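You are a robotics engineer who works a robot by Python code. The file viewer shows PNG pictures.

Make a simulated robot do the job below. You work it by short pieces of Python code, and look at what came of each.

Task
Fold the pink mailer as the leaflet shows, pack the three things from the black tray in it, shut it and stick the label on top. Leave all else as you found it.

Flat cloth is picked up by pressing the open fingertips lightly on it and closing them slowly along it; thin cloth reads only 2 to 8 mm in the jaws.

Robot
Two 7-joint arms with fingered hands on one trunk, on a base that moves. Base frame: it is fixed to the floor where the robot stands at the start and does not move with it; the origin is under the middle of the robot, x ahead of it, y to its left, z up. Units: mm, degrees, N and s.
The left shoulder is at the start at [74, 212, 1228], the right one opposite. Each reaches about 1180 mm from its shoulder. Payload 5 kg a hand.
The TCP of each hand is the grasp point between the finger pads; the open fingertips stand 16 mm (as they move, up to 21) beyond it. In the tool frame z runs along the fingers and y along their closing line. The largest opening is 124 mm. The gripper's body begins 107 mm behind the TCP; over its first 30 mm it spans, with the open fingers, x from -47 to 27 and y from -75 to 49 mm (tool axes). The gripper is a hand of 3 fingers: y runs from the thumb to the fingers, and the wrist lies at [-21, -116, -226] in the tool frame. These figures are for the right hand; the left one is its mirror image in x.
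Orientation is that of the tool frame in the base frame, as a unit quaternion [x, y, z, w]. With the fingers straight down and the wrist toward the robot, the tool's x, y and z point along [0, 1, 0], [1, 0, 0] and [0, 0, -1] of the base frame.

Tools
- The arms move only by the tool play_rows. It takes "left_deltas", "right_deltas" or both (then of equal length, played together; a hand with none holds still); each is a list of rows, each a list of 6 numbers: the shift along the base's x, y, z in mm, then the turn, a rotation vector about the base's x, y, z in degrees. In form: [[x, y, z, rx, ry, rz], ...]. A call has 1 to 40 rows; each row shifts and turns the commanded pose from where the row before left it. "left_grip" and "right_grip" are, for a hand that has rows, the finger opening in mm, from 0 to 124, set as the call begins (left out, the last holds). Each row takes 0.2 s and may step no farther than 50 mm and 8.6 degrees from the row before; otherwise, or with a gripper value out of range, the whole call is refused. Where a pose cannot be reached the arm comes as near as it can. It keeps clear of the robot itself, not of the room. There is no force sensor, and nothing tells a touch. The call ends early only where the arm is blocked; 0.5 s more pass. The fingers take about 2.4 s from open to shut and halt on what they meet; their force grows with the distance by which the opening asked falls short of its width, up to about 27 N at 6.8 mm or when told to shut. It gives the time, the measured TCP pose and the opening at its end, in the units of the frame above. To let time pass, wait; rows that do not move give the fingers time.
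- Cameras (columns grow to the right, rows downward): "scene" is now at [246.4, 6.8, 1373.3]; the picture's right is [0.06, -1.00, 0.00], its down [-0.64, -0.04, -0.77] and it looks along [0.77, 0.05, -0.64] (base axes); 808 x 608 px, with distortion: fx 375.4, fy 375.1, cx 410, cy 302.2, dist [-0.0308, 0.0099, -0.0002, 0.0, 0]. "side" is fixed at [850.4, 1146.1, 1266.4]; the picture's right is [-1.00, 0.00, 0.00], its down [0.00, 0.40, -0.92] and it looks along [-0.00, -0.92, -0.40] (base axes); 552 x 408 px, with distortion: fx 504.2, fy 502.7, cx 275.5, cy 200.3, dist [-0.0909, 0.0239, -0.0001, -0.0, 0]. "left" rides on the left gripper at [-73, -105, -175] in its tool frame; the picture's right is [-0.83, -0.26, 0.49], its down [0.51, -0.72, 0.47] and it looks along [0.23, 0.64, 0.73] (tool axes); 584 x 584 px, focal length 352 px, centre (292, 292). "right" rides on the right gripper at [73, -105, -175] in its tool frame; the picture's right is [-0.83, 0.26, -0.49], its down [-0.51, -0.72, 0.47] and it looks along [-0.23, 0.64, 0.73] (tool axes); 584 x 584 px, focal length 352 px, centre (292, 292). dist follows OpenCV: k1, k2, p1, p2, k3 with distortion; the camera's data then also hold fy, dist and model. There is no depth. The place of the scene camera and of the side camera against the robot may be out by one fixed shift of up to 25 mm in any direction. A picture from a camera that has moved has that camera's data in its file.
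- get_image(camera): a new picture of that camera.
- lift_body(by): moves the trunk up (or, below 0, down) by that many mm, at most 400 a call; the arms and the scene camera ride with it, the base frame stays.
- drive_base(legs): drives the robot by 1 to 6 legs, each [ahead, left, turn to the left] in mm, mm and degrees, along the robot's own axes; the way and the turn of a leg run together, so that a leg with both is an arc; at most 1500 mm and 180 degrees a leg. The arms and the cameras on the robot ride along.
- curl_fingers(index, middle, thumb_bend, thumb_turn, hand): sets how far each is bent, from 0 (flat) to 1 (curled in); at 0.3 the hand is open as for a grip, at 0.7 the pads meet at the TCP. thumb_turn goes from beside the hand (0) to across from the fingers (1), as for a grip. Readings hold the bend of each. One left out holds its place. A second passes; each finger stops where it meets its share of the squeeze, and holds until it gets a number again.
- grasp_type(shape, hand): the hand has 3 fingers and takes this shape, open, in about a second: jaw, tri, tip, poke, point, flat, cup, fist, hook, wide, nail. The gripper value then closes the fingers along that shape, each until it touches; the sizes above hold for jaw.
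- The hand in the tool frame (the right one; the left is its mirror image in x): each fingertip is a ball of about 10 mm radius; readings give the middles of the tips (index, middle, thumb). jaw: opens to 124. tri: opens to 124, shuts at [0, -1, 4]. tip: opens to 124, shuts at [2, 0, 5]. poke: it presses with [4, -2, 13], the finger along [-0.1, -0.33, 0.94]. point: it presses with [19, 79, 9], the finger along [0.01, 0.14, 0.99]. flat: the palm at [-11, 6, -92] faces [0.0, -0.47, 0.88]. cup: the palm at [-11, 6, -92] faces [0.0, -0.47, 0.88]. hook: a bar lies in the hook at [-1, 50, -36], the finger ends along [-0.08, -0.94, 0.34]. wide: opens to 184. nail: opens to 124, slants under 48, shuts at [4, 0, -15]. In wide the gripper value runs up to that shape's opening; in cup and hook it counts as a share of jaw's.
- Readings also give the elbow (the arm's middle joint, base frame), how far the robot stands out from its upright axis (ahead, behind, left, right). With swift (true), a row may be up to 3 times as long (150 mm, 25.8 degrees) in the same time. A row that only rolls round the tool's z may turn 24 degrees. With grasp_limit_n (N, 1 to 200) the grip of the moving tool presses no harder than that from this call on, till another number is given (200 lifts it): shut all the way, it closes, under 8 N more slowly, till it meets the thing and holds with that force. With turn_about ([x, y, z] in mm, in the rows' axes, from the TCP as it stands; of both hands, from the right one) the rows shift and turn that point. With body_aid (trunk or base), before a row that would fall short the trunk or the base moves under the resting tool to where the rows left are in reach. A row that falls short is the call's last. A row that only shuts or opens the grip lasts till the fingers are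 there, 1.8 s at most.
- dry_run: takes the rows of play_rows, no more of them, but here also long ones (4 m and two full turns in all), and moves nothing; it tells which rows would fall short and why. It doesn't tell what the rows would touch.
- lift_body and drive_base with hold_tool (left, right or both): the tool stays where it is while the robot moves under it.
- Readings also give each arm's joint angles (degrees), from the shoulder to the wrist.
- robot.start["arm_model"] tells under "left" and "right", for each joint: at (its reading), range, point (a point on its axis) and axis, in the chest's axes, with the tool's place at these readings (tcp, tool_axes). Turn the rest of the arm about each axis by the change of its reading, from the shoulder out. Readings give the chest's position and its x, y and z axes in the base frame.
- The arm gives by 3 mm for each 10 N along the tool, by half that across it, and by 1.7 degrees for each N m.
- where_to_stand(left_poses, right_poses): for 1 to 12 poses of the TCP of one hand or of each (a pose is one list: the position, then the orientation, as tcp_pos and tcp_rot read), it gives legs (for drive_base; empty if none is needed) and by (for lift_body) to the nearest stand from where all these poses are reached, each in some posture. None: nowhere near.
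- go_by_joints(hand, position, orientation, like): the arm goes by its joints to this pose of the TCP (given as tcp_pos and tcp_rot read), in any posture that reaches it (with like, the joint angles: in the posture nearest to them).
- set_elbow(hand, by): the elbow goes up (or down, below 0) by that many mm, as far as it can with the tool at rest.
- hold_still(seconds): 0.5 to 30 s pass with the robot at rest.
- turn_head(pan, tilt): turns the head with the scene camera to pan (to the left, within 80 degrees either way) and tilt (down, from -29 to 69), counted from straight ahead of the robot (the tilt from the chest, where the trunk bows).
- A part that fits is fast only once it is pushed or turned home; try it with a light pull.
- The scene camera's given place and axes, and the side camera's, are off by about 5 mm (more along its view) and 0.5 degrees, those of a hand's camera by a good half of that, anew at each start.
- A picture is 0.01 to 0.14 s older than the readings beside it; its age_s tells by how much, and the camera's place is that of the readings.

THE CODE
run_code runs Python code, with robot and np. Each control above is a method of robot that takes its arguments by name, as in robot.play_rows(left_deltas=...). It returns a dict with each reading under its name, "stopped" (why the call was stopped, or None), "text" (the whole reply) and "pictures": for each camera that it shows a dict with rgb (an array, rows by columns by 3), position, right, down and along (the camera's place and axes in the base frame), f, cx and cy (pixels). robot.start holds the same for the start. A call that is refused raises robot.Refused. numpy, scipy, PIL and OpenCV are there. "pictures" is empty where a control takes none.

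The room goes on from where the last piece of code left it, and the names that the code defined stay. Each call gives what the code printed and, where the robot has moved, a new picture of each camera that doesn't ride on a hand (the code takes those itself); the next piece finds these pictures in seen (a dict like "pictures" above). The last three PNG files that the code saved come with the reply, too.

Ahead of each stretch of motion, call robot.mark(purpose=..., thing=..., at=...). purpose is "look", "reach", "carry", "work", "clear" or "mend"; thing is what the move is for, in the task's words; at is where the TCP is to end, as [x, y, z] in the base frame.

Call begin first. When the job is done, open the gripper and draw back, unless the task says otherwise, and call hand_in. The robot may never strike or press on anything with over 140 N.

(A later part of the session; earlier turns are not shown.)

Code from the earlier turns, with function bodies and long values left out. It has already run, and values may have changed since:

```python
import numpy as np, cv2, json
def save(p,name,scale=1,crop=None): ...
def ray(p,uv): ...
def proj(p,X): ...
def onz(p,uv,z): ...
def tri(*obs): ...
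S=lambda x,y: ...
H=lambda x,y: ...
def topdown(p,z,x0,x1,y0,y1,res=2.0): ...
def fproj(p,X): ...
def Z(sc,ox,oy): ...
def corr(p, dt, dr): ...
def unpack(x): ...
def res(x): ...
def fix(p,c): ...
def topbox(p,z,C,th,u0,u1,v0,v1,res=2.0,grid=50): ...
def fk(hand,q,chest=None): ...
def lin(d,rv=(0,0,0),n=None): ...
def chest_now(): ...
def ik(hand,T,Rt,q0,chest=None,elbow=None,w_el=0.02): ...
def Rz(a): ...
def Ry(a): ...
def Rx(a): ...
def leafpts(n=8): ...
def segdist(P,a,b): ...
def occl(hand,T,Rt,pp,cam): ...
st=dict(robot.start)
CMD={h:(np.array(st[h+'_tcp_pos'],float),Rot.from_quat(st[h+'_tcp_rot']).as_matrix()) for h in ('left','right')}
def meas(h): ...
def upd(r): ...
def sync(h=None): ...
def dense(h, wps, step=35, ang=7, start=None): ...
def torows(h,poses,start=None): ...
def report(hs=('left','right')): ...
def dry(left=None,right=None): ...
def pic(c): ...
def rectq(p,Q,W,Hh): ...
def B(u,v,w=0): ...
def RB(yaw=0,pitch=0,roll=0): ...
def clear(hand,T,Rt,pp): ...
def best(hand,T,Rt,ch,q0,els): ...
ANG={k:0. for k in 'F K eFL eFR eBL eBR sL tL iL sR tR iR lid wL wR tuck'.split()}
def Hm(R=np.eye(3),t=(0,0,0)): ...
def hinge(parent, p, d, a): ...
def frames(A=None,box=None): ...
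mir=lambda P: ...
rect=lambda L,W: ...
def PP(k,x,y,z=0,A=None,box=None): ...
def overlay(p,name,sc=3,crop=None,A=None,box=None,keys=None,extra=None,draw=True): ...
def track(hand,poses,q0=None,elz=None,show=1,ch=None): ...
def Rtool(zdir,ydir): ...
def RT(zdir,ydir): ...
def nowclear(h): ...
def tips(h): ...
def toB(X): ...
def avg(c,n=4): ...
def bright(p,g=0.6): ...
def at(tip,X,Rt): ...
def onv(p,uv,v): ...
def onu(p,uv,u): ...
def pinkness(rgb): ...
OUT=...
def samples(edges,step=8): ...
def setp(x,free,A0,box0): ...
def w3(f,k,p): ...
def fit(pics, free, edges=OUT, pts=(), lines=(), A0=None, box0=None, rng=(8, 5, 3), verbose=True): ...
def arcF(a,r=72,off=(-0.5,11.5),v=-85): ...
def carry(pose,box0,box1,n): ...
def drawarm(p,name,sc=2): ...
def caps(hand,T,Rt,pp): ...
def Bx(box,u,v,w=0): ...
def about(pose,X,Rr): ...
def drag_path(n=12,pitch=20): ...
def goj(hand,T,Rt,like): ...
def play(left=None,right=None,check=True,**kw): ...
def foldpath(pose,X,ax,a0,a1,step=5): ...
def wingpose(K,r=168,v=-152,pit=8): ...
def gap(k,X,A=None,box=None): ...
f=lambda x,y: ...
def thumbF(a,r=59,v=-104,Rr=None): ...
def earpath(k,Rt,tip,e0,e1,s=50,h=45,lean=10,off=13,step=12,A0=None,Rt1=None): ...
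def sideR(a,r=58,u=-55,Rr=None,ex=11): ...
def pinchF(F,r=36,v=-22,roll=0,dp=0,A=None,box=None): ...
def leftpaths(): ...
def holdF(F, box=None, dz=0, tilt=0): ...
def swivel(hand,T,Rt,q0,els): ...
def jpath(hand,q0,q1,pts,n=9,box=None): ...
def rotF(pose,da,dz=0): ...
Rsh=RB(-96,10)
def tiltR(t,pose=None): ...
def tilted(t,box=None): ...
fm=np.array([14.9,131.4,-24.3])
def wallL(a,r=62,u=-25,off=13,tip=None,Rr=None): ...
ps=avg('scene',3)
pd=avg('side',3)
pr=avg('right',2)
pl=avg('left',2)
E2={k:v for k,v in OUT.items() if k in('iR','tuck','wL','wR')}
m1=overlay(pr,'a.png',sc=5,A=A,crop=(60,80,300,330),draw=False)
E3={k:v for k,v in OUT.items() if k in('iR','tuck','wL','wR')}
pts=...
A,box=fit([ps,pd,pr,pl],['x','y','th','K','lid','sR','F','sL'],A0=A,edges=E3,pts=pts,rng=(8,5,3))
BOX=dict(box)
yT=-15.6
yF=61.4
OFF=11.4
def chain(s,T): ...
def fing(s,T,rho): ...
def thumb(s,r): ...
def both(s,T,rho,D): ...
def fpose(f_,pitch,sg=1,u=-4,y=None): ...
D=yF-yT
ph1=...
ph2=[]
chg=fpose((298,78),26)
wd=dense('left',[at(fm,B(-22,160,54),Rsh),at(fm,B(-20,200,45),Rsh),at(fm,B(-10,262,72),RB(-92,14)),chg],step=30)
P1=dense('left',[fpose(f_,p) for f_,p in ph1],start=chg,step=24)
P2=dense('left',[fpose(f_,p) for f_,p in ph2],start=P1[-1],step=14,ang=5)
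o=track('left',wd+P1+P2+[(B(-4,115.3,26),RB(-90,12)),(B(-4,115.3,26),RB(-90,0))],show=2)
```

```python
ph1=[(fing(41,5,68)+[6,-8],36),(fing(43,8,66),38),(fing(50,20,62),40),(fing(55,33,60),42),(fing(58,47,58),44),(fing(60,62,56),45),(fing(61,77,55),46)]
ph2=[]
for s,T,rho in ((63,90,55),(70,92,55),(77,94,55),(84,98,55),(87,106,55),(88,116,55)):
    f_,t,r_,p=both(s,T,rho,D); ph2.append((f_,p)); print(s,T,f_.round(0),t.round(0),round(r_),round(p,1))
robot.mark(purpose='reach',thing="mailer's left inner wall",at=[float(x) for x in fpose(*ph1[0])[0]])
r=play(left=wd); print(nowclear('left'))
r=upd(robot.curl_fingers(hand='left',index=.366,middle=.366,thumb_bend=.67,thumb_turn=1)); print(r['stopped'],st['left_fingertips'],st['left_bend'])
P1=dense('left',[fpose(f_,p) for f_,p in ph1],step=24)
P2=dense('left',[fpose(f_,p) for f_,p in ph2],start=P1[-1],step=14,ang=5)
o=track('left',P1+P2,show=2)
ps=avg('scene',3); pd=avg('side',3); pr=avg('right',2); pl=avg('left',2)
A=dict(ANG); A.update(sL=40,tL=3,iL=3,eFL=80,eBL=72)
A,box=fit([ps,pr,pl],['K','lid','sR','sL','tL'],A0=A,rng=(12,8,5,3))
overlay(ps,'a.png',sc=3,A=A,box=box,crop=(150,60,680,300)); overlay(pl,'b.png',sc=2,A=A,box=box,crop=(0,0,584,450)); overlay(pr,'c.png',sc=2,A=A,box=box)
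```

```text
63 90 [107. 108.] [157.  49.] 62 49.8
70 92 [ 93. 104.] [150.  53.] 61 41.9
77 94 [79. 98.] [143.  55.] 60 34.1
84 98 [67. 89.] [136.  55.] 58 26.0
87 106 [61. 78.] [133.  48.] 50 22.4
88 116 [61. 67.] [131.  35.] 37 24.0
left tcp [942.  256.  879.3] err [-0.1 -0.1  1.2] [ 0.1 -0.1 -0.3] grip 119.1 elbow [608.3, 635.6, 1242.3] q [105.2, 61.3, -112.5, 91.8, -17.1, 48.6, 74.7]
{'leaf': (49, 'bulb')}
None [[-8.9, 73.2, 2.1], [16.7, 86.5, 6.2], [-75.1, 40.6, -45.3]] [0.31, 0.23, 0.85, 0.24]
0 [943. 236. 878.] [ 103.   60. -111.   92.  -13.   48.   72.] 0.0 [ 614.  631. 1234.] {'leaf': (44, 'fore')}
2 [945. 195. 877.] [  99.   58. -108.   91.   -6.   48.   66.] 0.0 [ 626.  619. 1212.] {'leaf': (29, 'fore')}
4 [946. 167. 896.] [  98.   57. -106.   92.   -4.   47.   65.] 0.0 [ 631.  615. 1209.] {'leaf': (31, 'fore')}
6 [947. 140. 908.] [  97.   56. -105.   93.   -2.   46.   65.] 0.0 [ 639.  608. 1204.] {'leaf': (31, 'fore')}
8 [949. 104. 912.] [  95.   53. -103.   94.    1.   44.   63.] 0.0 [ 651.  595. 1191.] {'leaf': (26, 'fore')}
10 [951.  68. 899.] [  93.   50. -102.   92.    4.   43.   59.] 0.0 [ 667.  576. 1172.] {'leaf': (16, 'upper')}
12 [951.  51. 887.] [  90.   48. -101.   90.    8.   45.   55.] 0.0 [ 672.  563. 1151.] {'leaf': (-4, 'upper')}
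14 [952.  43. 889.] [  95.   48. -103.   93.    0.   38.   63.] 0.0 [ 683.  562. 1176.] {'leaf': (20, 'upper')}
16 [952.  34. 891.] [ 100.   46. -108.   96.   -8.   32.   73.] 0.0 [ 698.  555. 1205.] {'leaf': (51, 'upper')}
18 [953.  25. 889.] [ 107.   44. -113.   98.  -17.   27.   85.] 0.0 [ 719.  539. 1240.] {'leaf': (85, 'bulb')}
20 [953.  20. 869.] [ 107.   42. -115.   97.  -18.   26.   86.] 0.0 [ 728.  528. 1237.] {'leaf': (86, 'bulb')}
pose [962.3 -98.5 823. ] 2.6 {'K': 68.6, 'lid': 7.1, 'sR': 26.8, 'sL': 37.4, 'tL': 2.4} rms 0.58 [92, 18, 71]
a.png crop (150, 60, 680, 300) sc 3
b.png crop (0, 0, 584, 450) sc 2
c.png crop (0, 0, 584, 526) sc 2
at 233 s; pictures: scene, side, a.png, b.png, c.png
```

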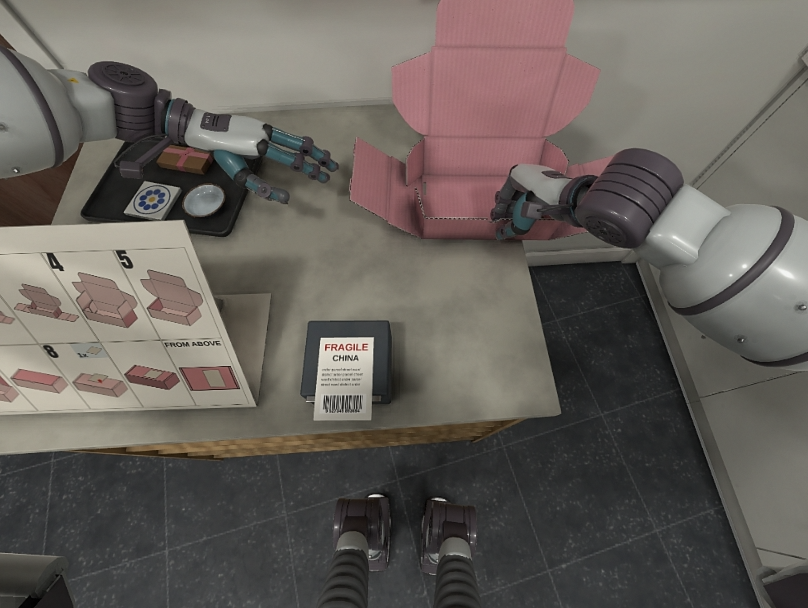

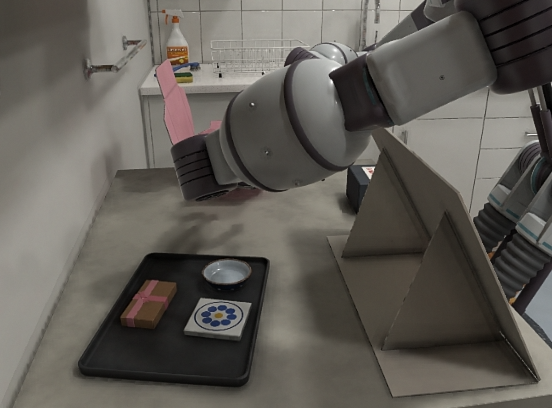

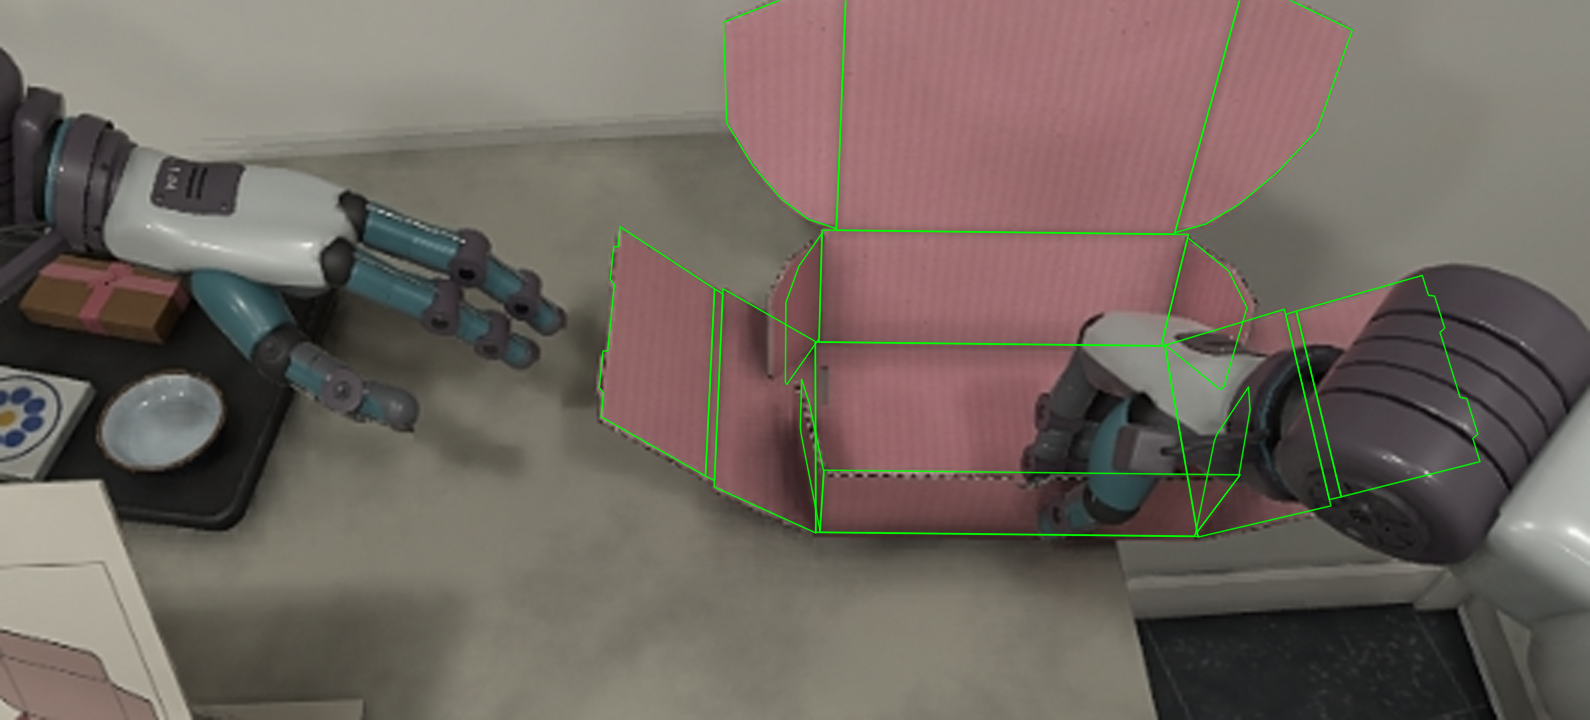

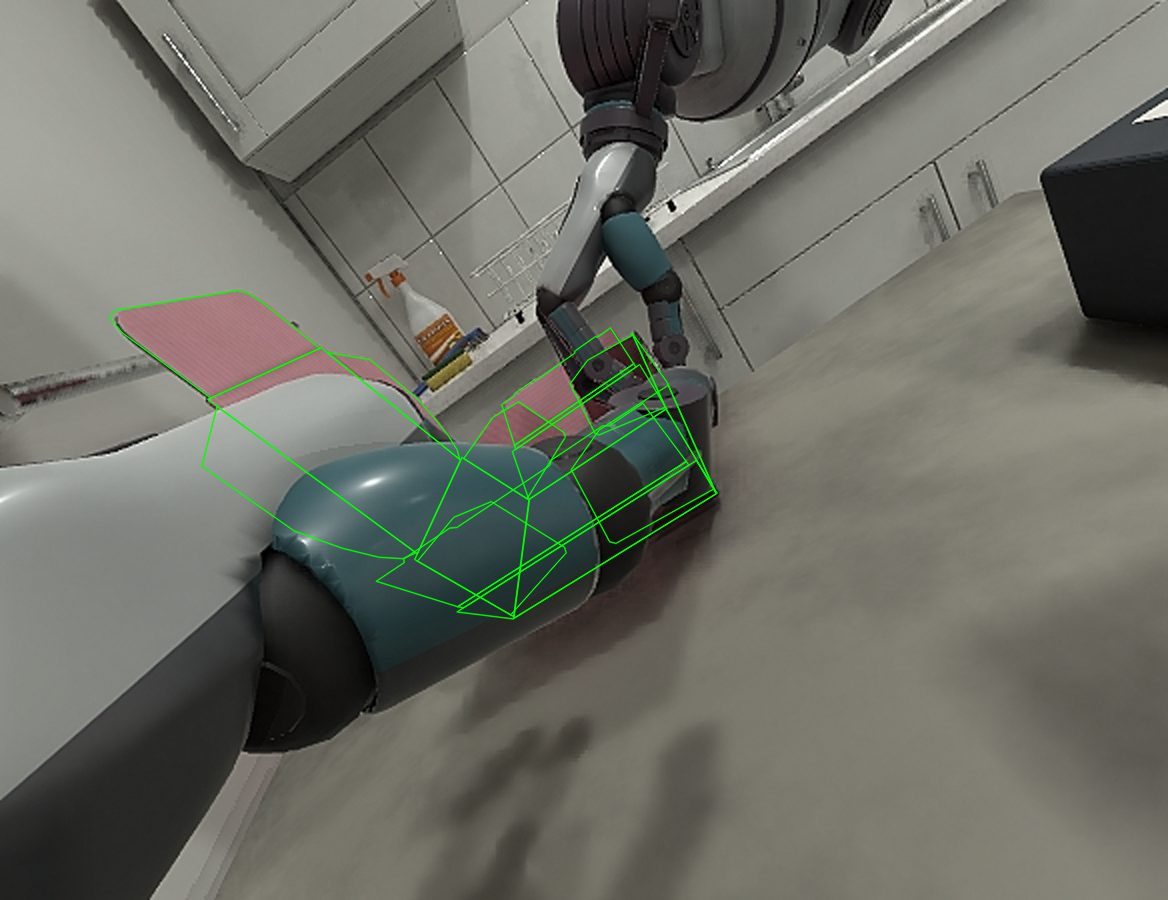

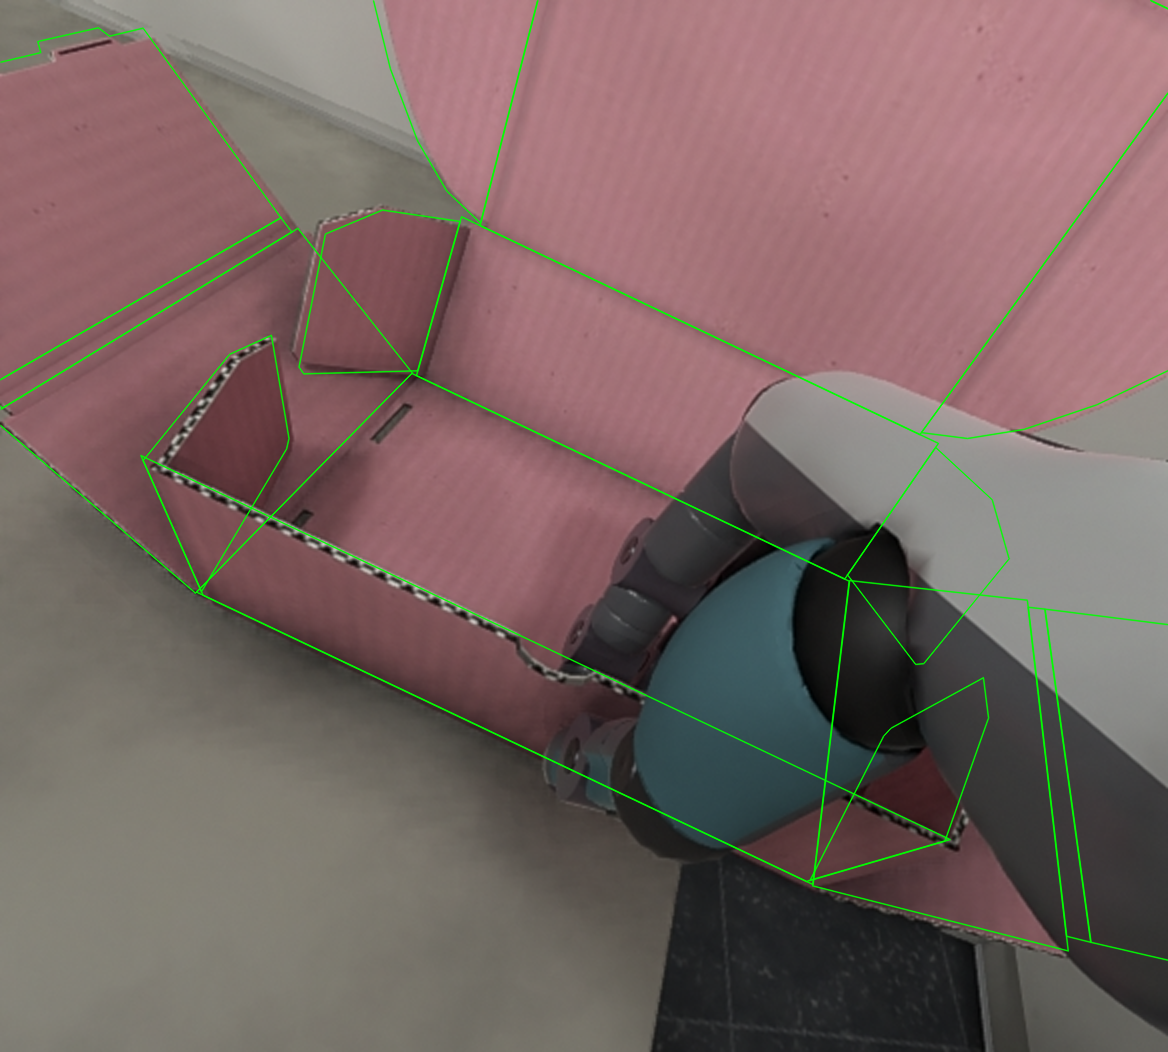

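```python
r=upd(robot.set_elbow(hand='left',by=90)); print(r['stopped']); report(['left']); print(st['left_fingertips'],st['left_bend'],nowclear('left'))
o=track('left',P1+P2,show=2)
```

```text
None
left tcp [940.3 256.9 878.5] err [-1.8  0.8  0.4] [ 0.1 -0.2 -0.2] grip 97.1 elbow [659.8, 601.2, 1331.2] q [124.6, 52.3, -144.0, 91.5, 10.4, 47.6, 54.1]
[[-9.4, 62.0, 5.2], [15.5, 62.3, 4.8], [-88.8, -7.4, -27.8]] [0.36, 0.36, 0.42, 0.28] {'leaf': (84, 'bulb')}
0 [943. 236. 878.] [ 122.   52. -142.   91.   14.   48.   52.] 0.0 [ 665.  594. 1319.] {'leaf': (80, 'bulb')}
2 [945. 195. 877.] [ 117.   50. -137.   90.   20.   50.   47.] 0.0 [ 676.  585. 1294.] {'leaf': (74, 'bulb')}
4 [946. 167. 896.] [ 116.   50. -135.   92.   22.   50.   46.] 0.0 [ 679.  583. 1292.] {'leaf': (76, 'bulb')}
6 [947. 140. 908.] [ 115.   49. -133.   93.   23.   49.   46.] 0.0 [ 685.  577. 1288.] {'leaf': (78, 'bulb')}
8 [949. 104. 912.] [ 113.   47. -130.   93.   26.   48.   44.] 0.0 [ 696.  565. 1274.] {'leaf': (78, 'bulb')}
10 [951.  68. 899.] [ 109.   44. -127.   92.   29.   47.   41.] 0.0 [ 711.  547. 1253.] {'leaf': (79, 'bulb')}
12 [951.  51. 887.] [ 105.   43. -126.   89.   32.   50.   37.] 0.0 [ 719.  535. 1230.] {'leaf': (71, 'fore')}
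14 [952.  43. 889.] [ 109.   42. -127.   93.   27.   41.   43.] 0.0 [ 724.  533. 1255.] {'leaf': (84, 'bulb')}
16 [952.  34. 891.] [ 113.   41. -128.   95.   21.   34.   50.] 0.0 [ 733.  523. 1281.] {'leaf': (92, 'bulb')}
18 [953.  25. 889.] [ 118.   38. -131.   97.   15.   27.   59.] 0.0 [ 747.  503. 1312.] {'leaf': (106, 'bulb')}
20 [953.  20. 869.] [ 117.   36. -132.   96.   14.   26.   59.] 0.0 [ 755.  492. 1306.] {'leaf': (105, 'bulb')}
at 235 s; pictures: scene, side
```

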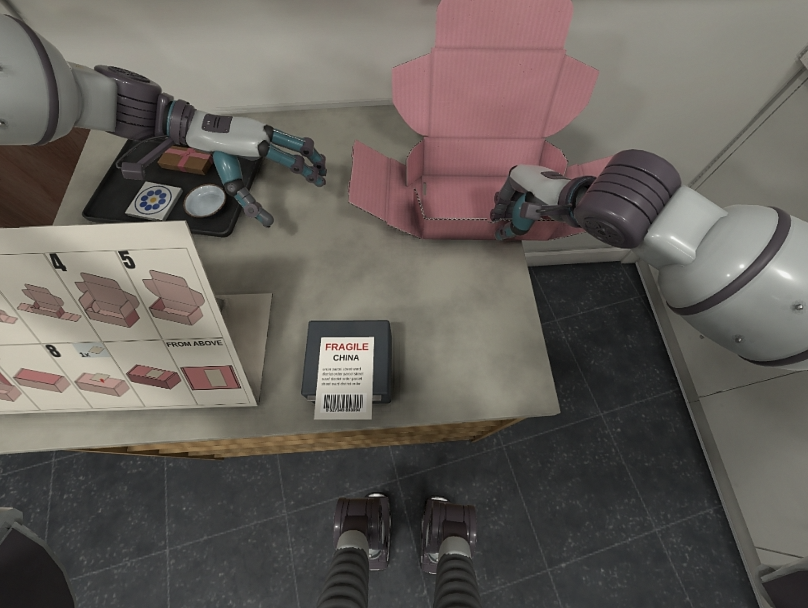

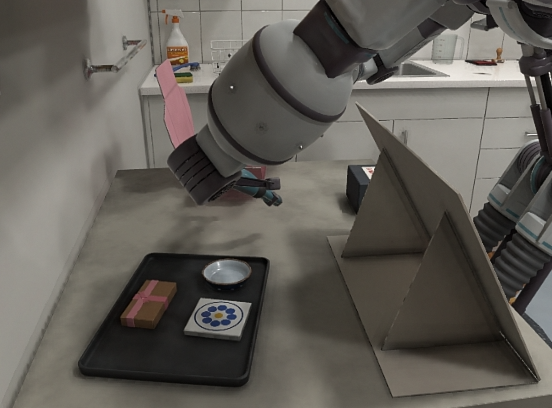

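```python
r=upd(robot.hold_still(seconds=1.5)); print(st['left_fingertips'],st['left_bend'],st['left_shape'])
print(r['text'][:900])
```

```text
[[-9.4, 62.0, 5.2], [15.5, 62.3, 4.8], [-92.5, -25.1, -24.2]] [0.36, 0.36, 0.34, 0.31] fingers
time_s: 236.5
left_tcp_pos: [940.3, 256.7, 878.4]
left_tcp_rot: [0.974, 0.02, 0.005, 0.224]
left_grip_width: 109.3
left_shape: fingers
left_bend: [0.36, 0.36, 0.34, 0.31]
left_fingertips: [[-9.4, 62.0, 5.2], [15.5, 62.3, 4.8], [-92.5, -25.1, -24.2]]
left_joint angles: [124.6, 52.3, -144.0, 91.5, 10.3, 47.6, 54.2]
left_elbow: [659.8, 601.2, 1331.2]
right_tcp_pos: [880.8, -124.5, 860.5]
right_tcp_rot: [0.658, 0.743, 0.084, -0.088]
right_grip_width: 2.2
right_shape: jaw
right_bend: [0.71, 0.71, 0.7, 1.0]
right_fingertips: [[8.2, 8.2, 3.1], [-16.8, 7.7, 4.5], [0.0, -9.4, 2.7]]
right_joint angles: [47.9, 54.5, -46.7, 127.5, 33.4, -64.6, 58.8]
right_elbow: [509.4, -568.6, 1036.5]
trunk travel left (down, up): [-481.0, 83.0]
robot x, y, heading: [300.8, 19.8, 0.5]
stands out: [725.0, 260.0, 671.0, 677.0]
chest position: [334.6, 19.6, 1300.7]
chest axes: [[0.9277, 0.0035, -0.3733], [-0.0039, 1.0
at 237 s; pictures: scene, side
```

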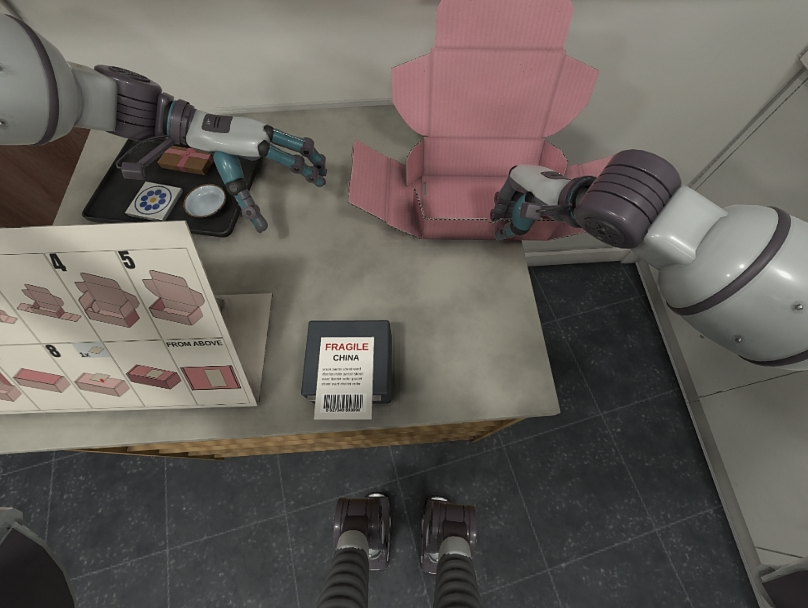

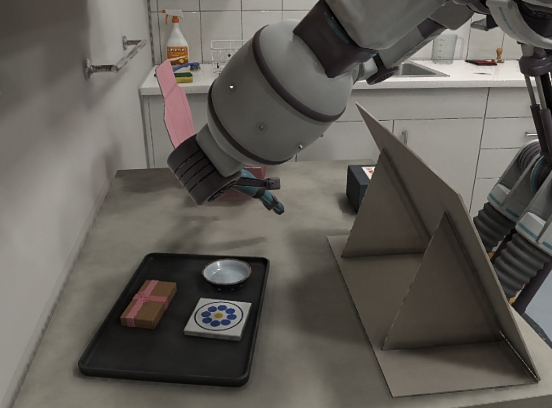

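```python
r=upd(robot.grasp_type(shape='jaw',hand='left')); print(st['left_fingertips'],st['left_bend'],st['time_s'])
```

```text
[[-9.9, 69.1, 3.8], [16.4, 71.1, 4.9], [-4.6, -72.4, 3.1]] [0.31, 0.3, 0.32, 0.94] 237.4
at 237 s; pictures: scene, side
```

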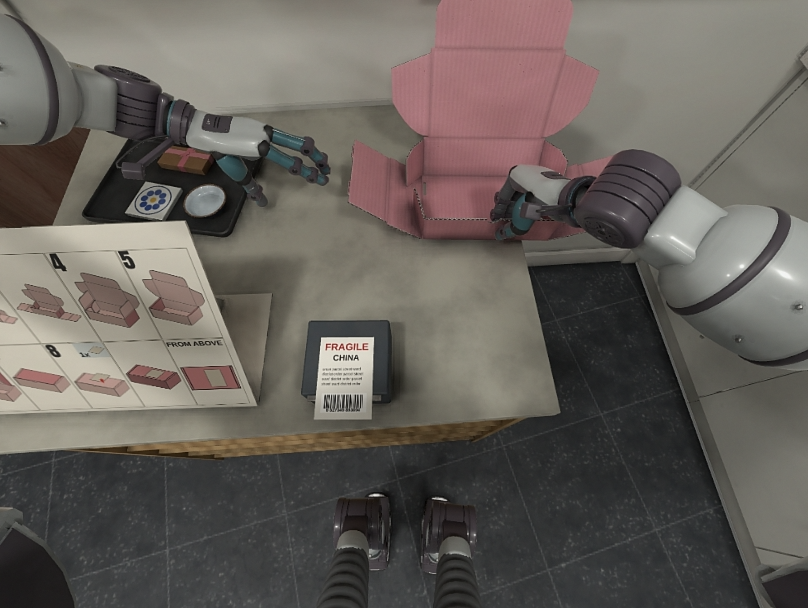

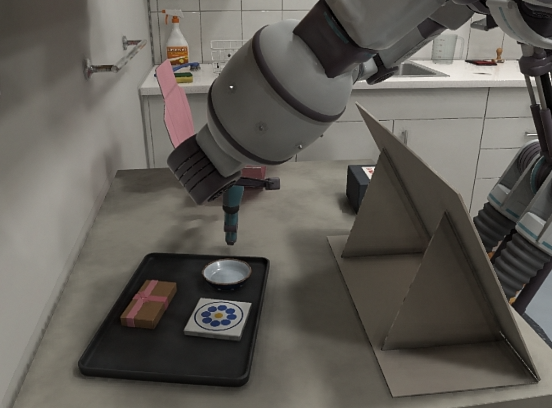

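```python
r=upd(robot.curl_fingers(hand='left',index=.366,middle=.366,thumb_bend=.67)); print(st['left_fingertips'],st['left_bend'],st['time_s'])
ANG.update(A); ANG.update(sL=37,tL=2,iL=3)
print(toB(PP('iL',73,0,0)))
ph1[0]=(fing(37,5,68)+[6,-8],34); ph1[1]=(fing(41,8,66),37)
P1=dense('left',[fpose(f_,p) for f_,p in ph1],step=20)
print([toB(p+Rr@[0,yF,4.5]).round(0).tolist() for p,Rr in P1])
n0=int(np.argmin([abs(toB(p+Rr@[0,yF,4.5])[1]-248) for p,Rr in P1]))+1
r=play(left=P1[:n0]); print(st['left_fingertips'],st['left_bend'],nowclear('left'),[toB(t).round(1) for t in tips('left')])
```

```text
[[-7.9, 70.8, 4.5], [16.6, 62.4, 5.3], [-6.3, -23.1, 7.3]] [0.29, 0.36, 0.37, 0.98] 238.7
[ -0.  238.5  98.7]
[[-4.0, 281.0, 78.0], [-4.0, 265.0, 78.0], [-4.0, 248.0, 78.0], [-4.0, 240.0, 87.0], [-4.0, 232.0, 96.0], [-4.0, 217.0, 107.0], [-4.0, 203.0, 117.0], [-4.0, 190.0, 122.0], [-4.0, 178.0, 127.0], [-4.0, 167.0, 128.0], [-4.0, 156.0, 129.0], [-4.0, 146.0, 127.0], [-4.0, 136.0, 125.0], [-4.0, 121.0, 117.0]]
left tcp [941.9 203.7 870.7] err [-2.7  0.9  0.4] [ 0.2 -0.2 -0.1] grip 73.1 elbow [656.3, 604.4, 1267.4] q [112.0, 54.1, -128.4, 90.7, 8.2, 47.9, 54.8]
[[-7.7, 70.9, 4.0], [16.6, 62.4, 5.3], [-6.8, -16.1, 3.8]] [0.29, 0.36, 0.68, 0.98] {'leaf': (63, 'bulb')} [array([-14.6, 241.7,  83.8]), array([  9.7, 248. ,  78.1]), array([-13.3, 314.1,  35.6])]
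at 240 s; pictures: scene, side
```

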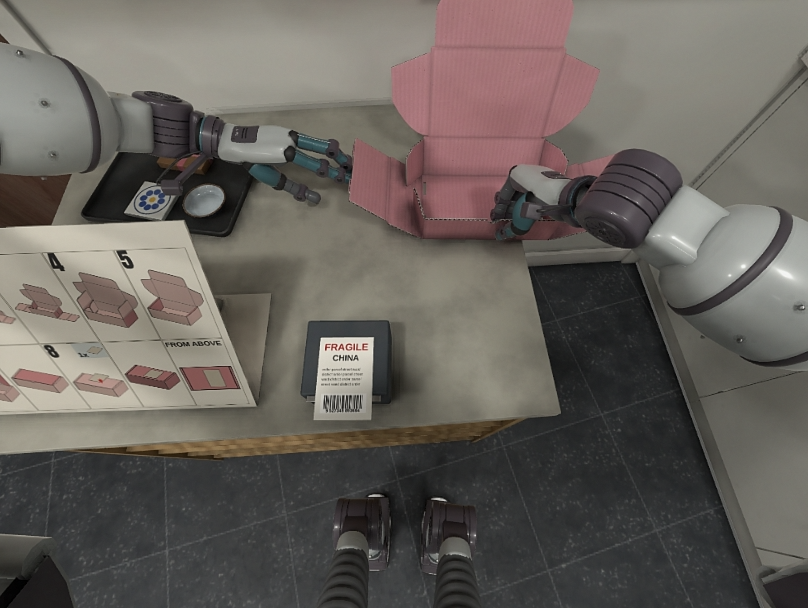

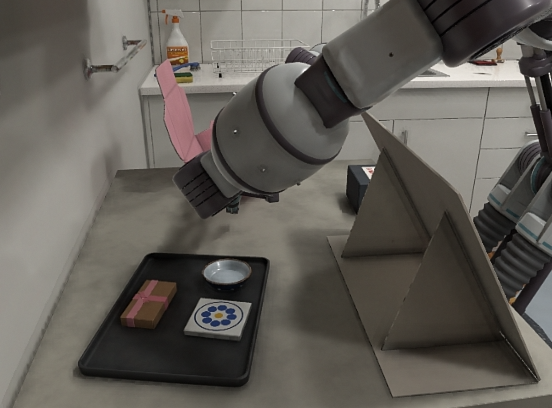

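```python
r=upd(robot.lift_body(by=78,hold_tool='both')); print(r['stopped']); report(); print(st['chest position'],st['chest axes'],st['trunk travel left (down, up)'],nowclear('left'))
r=upd(robot.curl_fingers(hand='left',index=.366)); print(st['left_fingertips'],st['left_bend'])
report()
o=track('left',P1[n0:]+P2,show=2)
ps=avg('scene',3); pd=avg('side',3); pr=avg('right',2); pl=avg('left',2)
overlay(ps,'a.png',sc=3,crop=(150,60,680,340)); overlay(pr,'c.png',sc=2)
```

```text
None
left tcp [940.6 203.3 868.9] err [-4.   0.5 -1.4] [ 0.   0.2 -0.1] grip 73.6 elbow [655.4, 549.9, 1293.9] q [89.5, 44.8, -127.6, 74.2, 13.9, 54.7, 49.1]
right tcp [ 880.8 -124.5  860.1] err [-0.3  0.2  4.1] [ 0.2 -0.4  0.2] grip 2.2 elbow [484.3, -546.4, 1096.7] q [37.0, 51.0, -53.8, 115.4, 30.6, -55.6, 57.3]
[286.1, 18.1, 1375.7] [[0.989, 0.0037, -0.1479], [-0.0038, 1.0, -0.0001], [0.1479, 0.0006, 0.989]] [-559.0, 5.0] {'leaf': (63, 'bulb')}
[[-9.4, 64.8, 6.0], [16.5, 61.4, 5.0], [-6.8, -16.1, 3.8]] [0.34, 0.36, 0.68, 0.98]
left tcp [941.9 204.7 870.3] err [-2.7  1.9  0. ] [ 0.  -0.1 -0.2] grip 66.1 elbow [656.7, 551.7, 1297.5] q [89.5, 45.0, -127.6, 74.3, 13.8, 54.6, 49.0]
right tcp [ 880.8 -124.5  860.1] err [-0.3  0.2  4.1] [ 0.1 -0.5  0.2] grip 2.2 elbow [483.6, -546.5, 1098.3] q [37.0, 51.0, -53.8, 115.4, 30.6, -55.6, 57.3]
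0 [945. 194. 878.] [  89.   45. -127.   74.   15.   55.   49.] 0.0 [ 656.  548. 1294.] {'leaf': (64, 'bulb')}
2 [946. 169. 895.] [  89.   44. -125.   76.   16.   55.   49.] 0.0 [ 657.  545. 1292.] {'leaf': (65, 'bulb')}
4 [947. 140. 908.] [  88.   44. -123.   77.   18.   54.   48.] 0.0 [ 662.  540. 1288.] {'leaf': (65, 'bulb')}
6 [949. 116. 912.] [  87.   42. -121.   77.   19.   54.   47.] 0.0 [ 667.  531. 1281.] {'leaf': (65, 'bulb')}
8 [950.  94. 910.] [  86.   41. -120.   77.   21.   53.   46.] 0.0 [ 672.  521. 1271.] {'leaf': (64, 'bulb')}
10 [951.  68. 899.] [  84.   39. -119.   75.   22.   53.   45.] 0.0 [ 680.  505. 1255.] {'leaf': (63, 'bulb')}
12 [951.  51. 887.] [  81.   36. -118.   72.   25.   56.   42.] 0.0 [ 684.  489. 1233.] {'leaf': (50, 'fore')}
14 [952.  43. 889.] [  84.   37. -119.   76.   20.   48.   47.] 0.0 [ 690.  492. 1258.] {'leaf': (67, 'bulb')}
16 [952.  34. 891.] [  88.   36. -121.   80.   14.   40.   53.] 0.0 [ 700.  488. 1283.] {'leaf': (76, 'bulb')}
18 [953.  25. 889.] [  93.   34. -124.   83.    8.   33.   62.] 0.0 [ 714.  474. 1311.] {'leaf': (92, 'bulb')}
20 [953.  20. 869.] [  92.   32. -125.   81.    7.   32.   62.] 0.0 [ 720.  462. 1305.] {'leaf': (89, 'bulb')}
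a.png crop (150, 60, 680, 340) sc 3
c.png crop (0, 0, 584, 526) sc 2
at 243 s; pictures: scene, side, a.png, c.png
```

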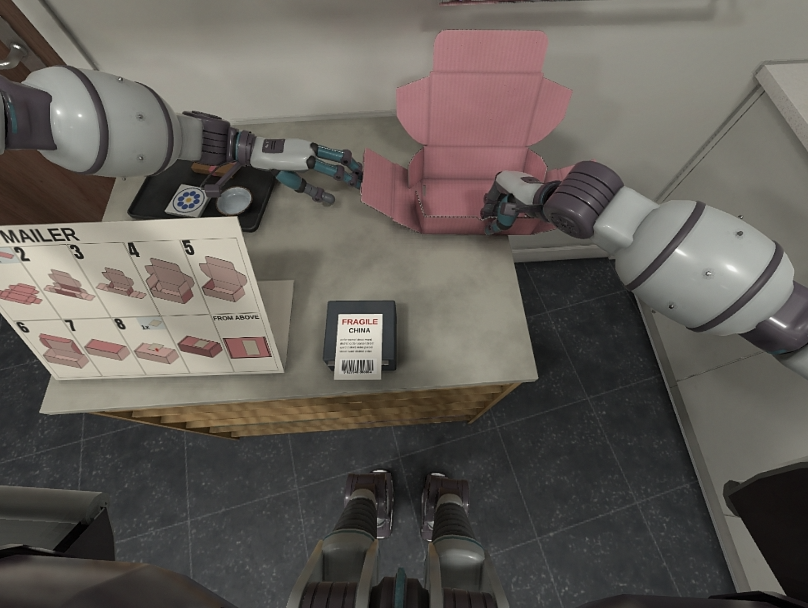

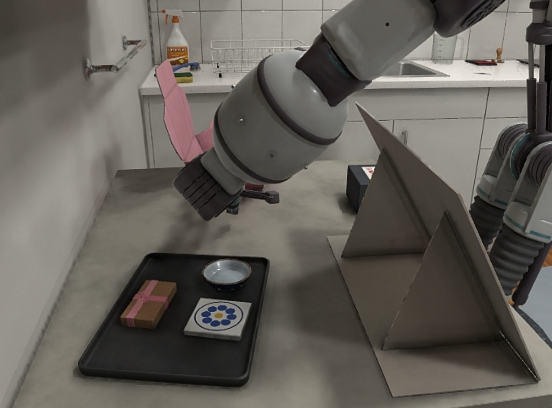

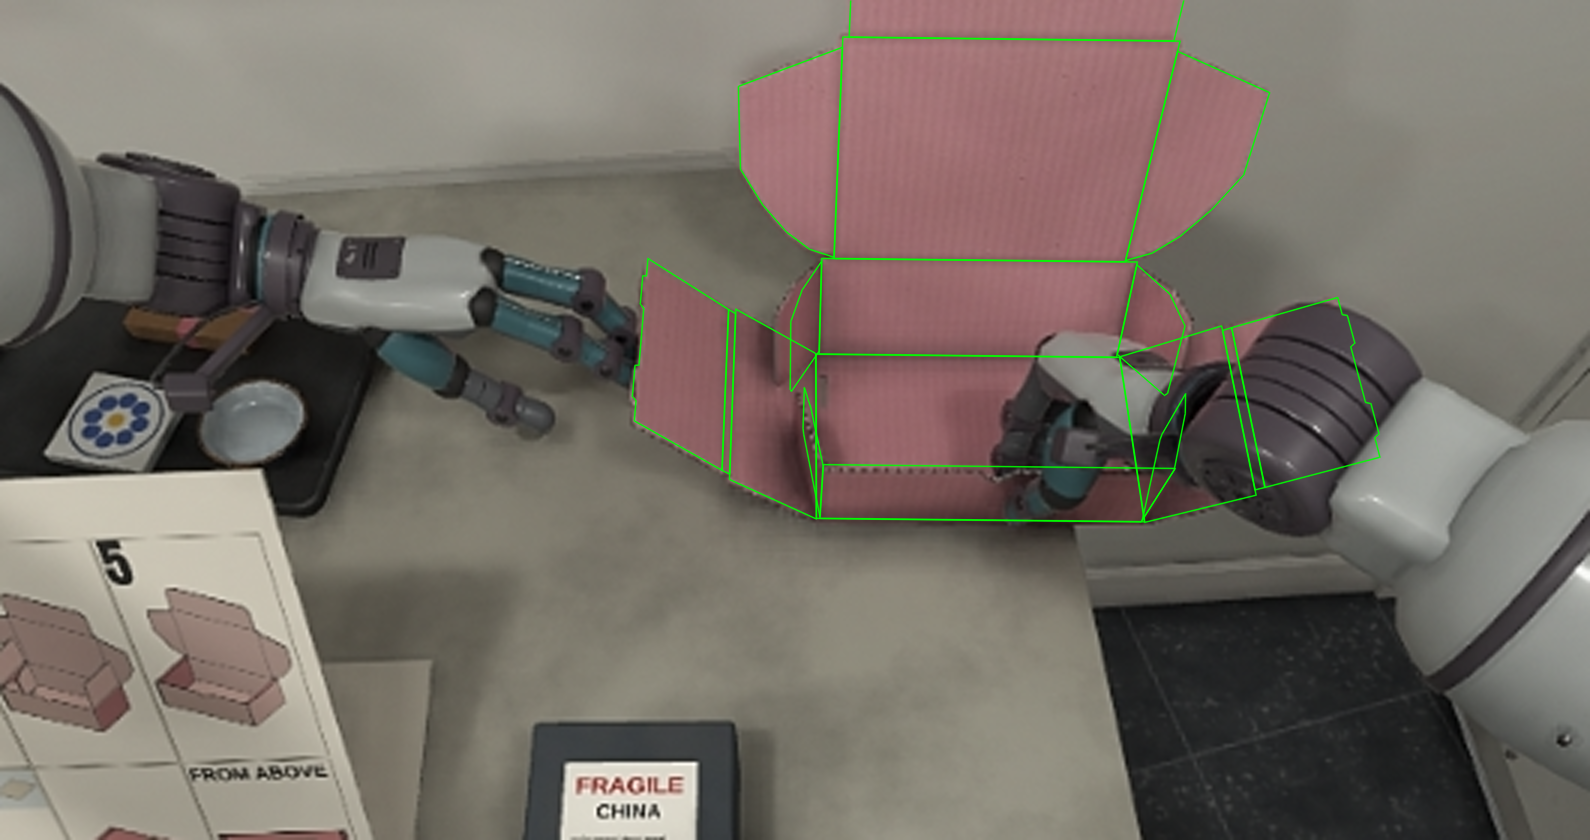

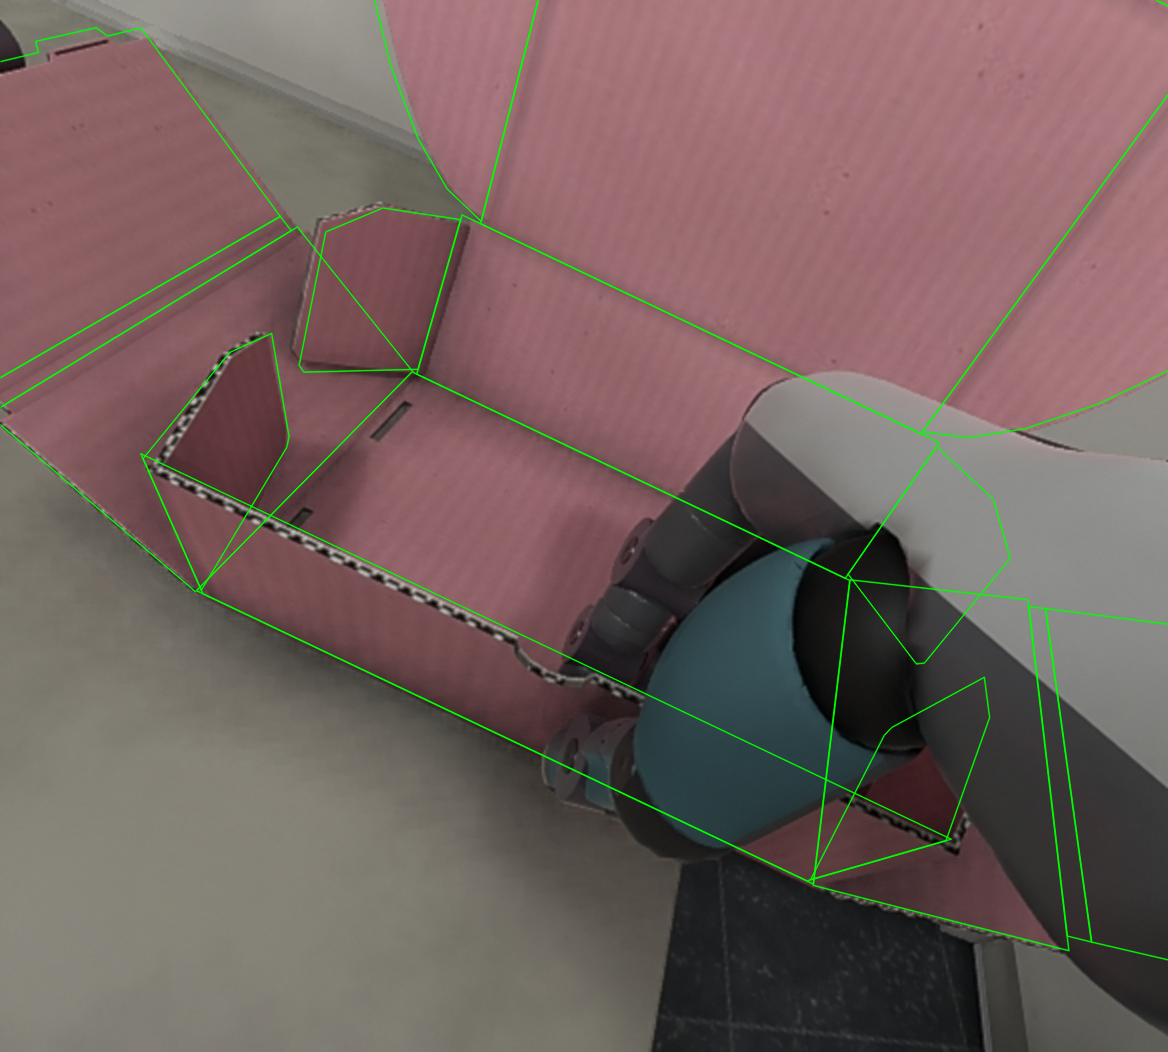

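```python
robot.mark(purpose='work',thing="mailer's left inner wall",at=[float(x) for x in B(-4,115.3,26)])
Rw=[(CMD['right'][0]+[0,0,-2],CMD['right'][1])]
r=play(left=P1[n0:-2],right=Rw); print(nowclear('left'),[toB(t).round(1) for t in tips('left')])
ps=avg('scene',3); pd=avg('side',3); pr=avg('right',2); pl=avg('left',2)
A=dict(ANG); A.update(sL=59,tL=27,iL=27,eFL=84,eBL=76)
overlay(ps,'a.png',sc=4,A=A,crop=(250,60,600,280)); overlay(pr,'c.png',sc=2,A=A,crop=(0,0,450,450)); overlay(pl,'b.png',sc=2,A=A,crop=(0,0,584,450))
```

```text
left tcp [944.8  95.5 910.1] err [-4.7  1.4  0.1] [-0.2 -0.   0. ] grip 62.8 elbow [664.1, 526.2, 1265.2] q [82.7, 41.9, -116.2, 76.9, 17.0, 52.5, 48.2]
right tcp [ 880.7 -124.   860.9] err [-0.4  0.7  6.9] [ 0.2 -0.6  0.2] grip 2.2 elbow [481.9, -543.9, 1098.2] q [36.6, 50.8, -54.0, 114.7, 30.6, -55.0, 57.1]
{'leaf': (56, 'bulb')} [array([-16.8, 147.5, 126.4]), array([  7.9, 147.4, 126.7]), array([-15.4, 203.4,  73.1])]
a.png crop (250, 60, 600, 280) sc 4
c.png crop (0, 0, 450, 450) sc 2
b.png crop (0, 0, 584, 450) sc 2
at 245 s; pictures: scene, side, a.png, c.png, b.png
```

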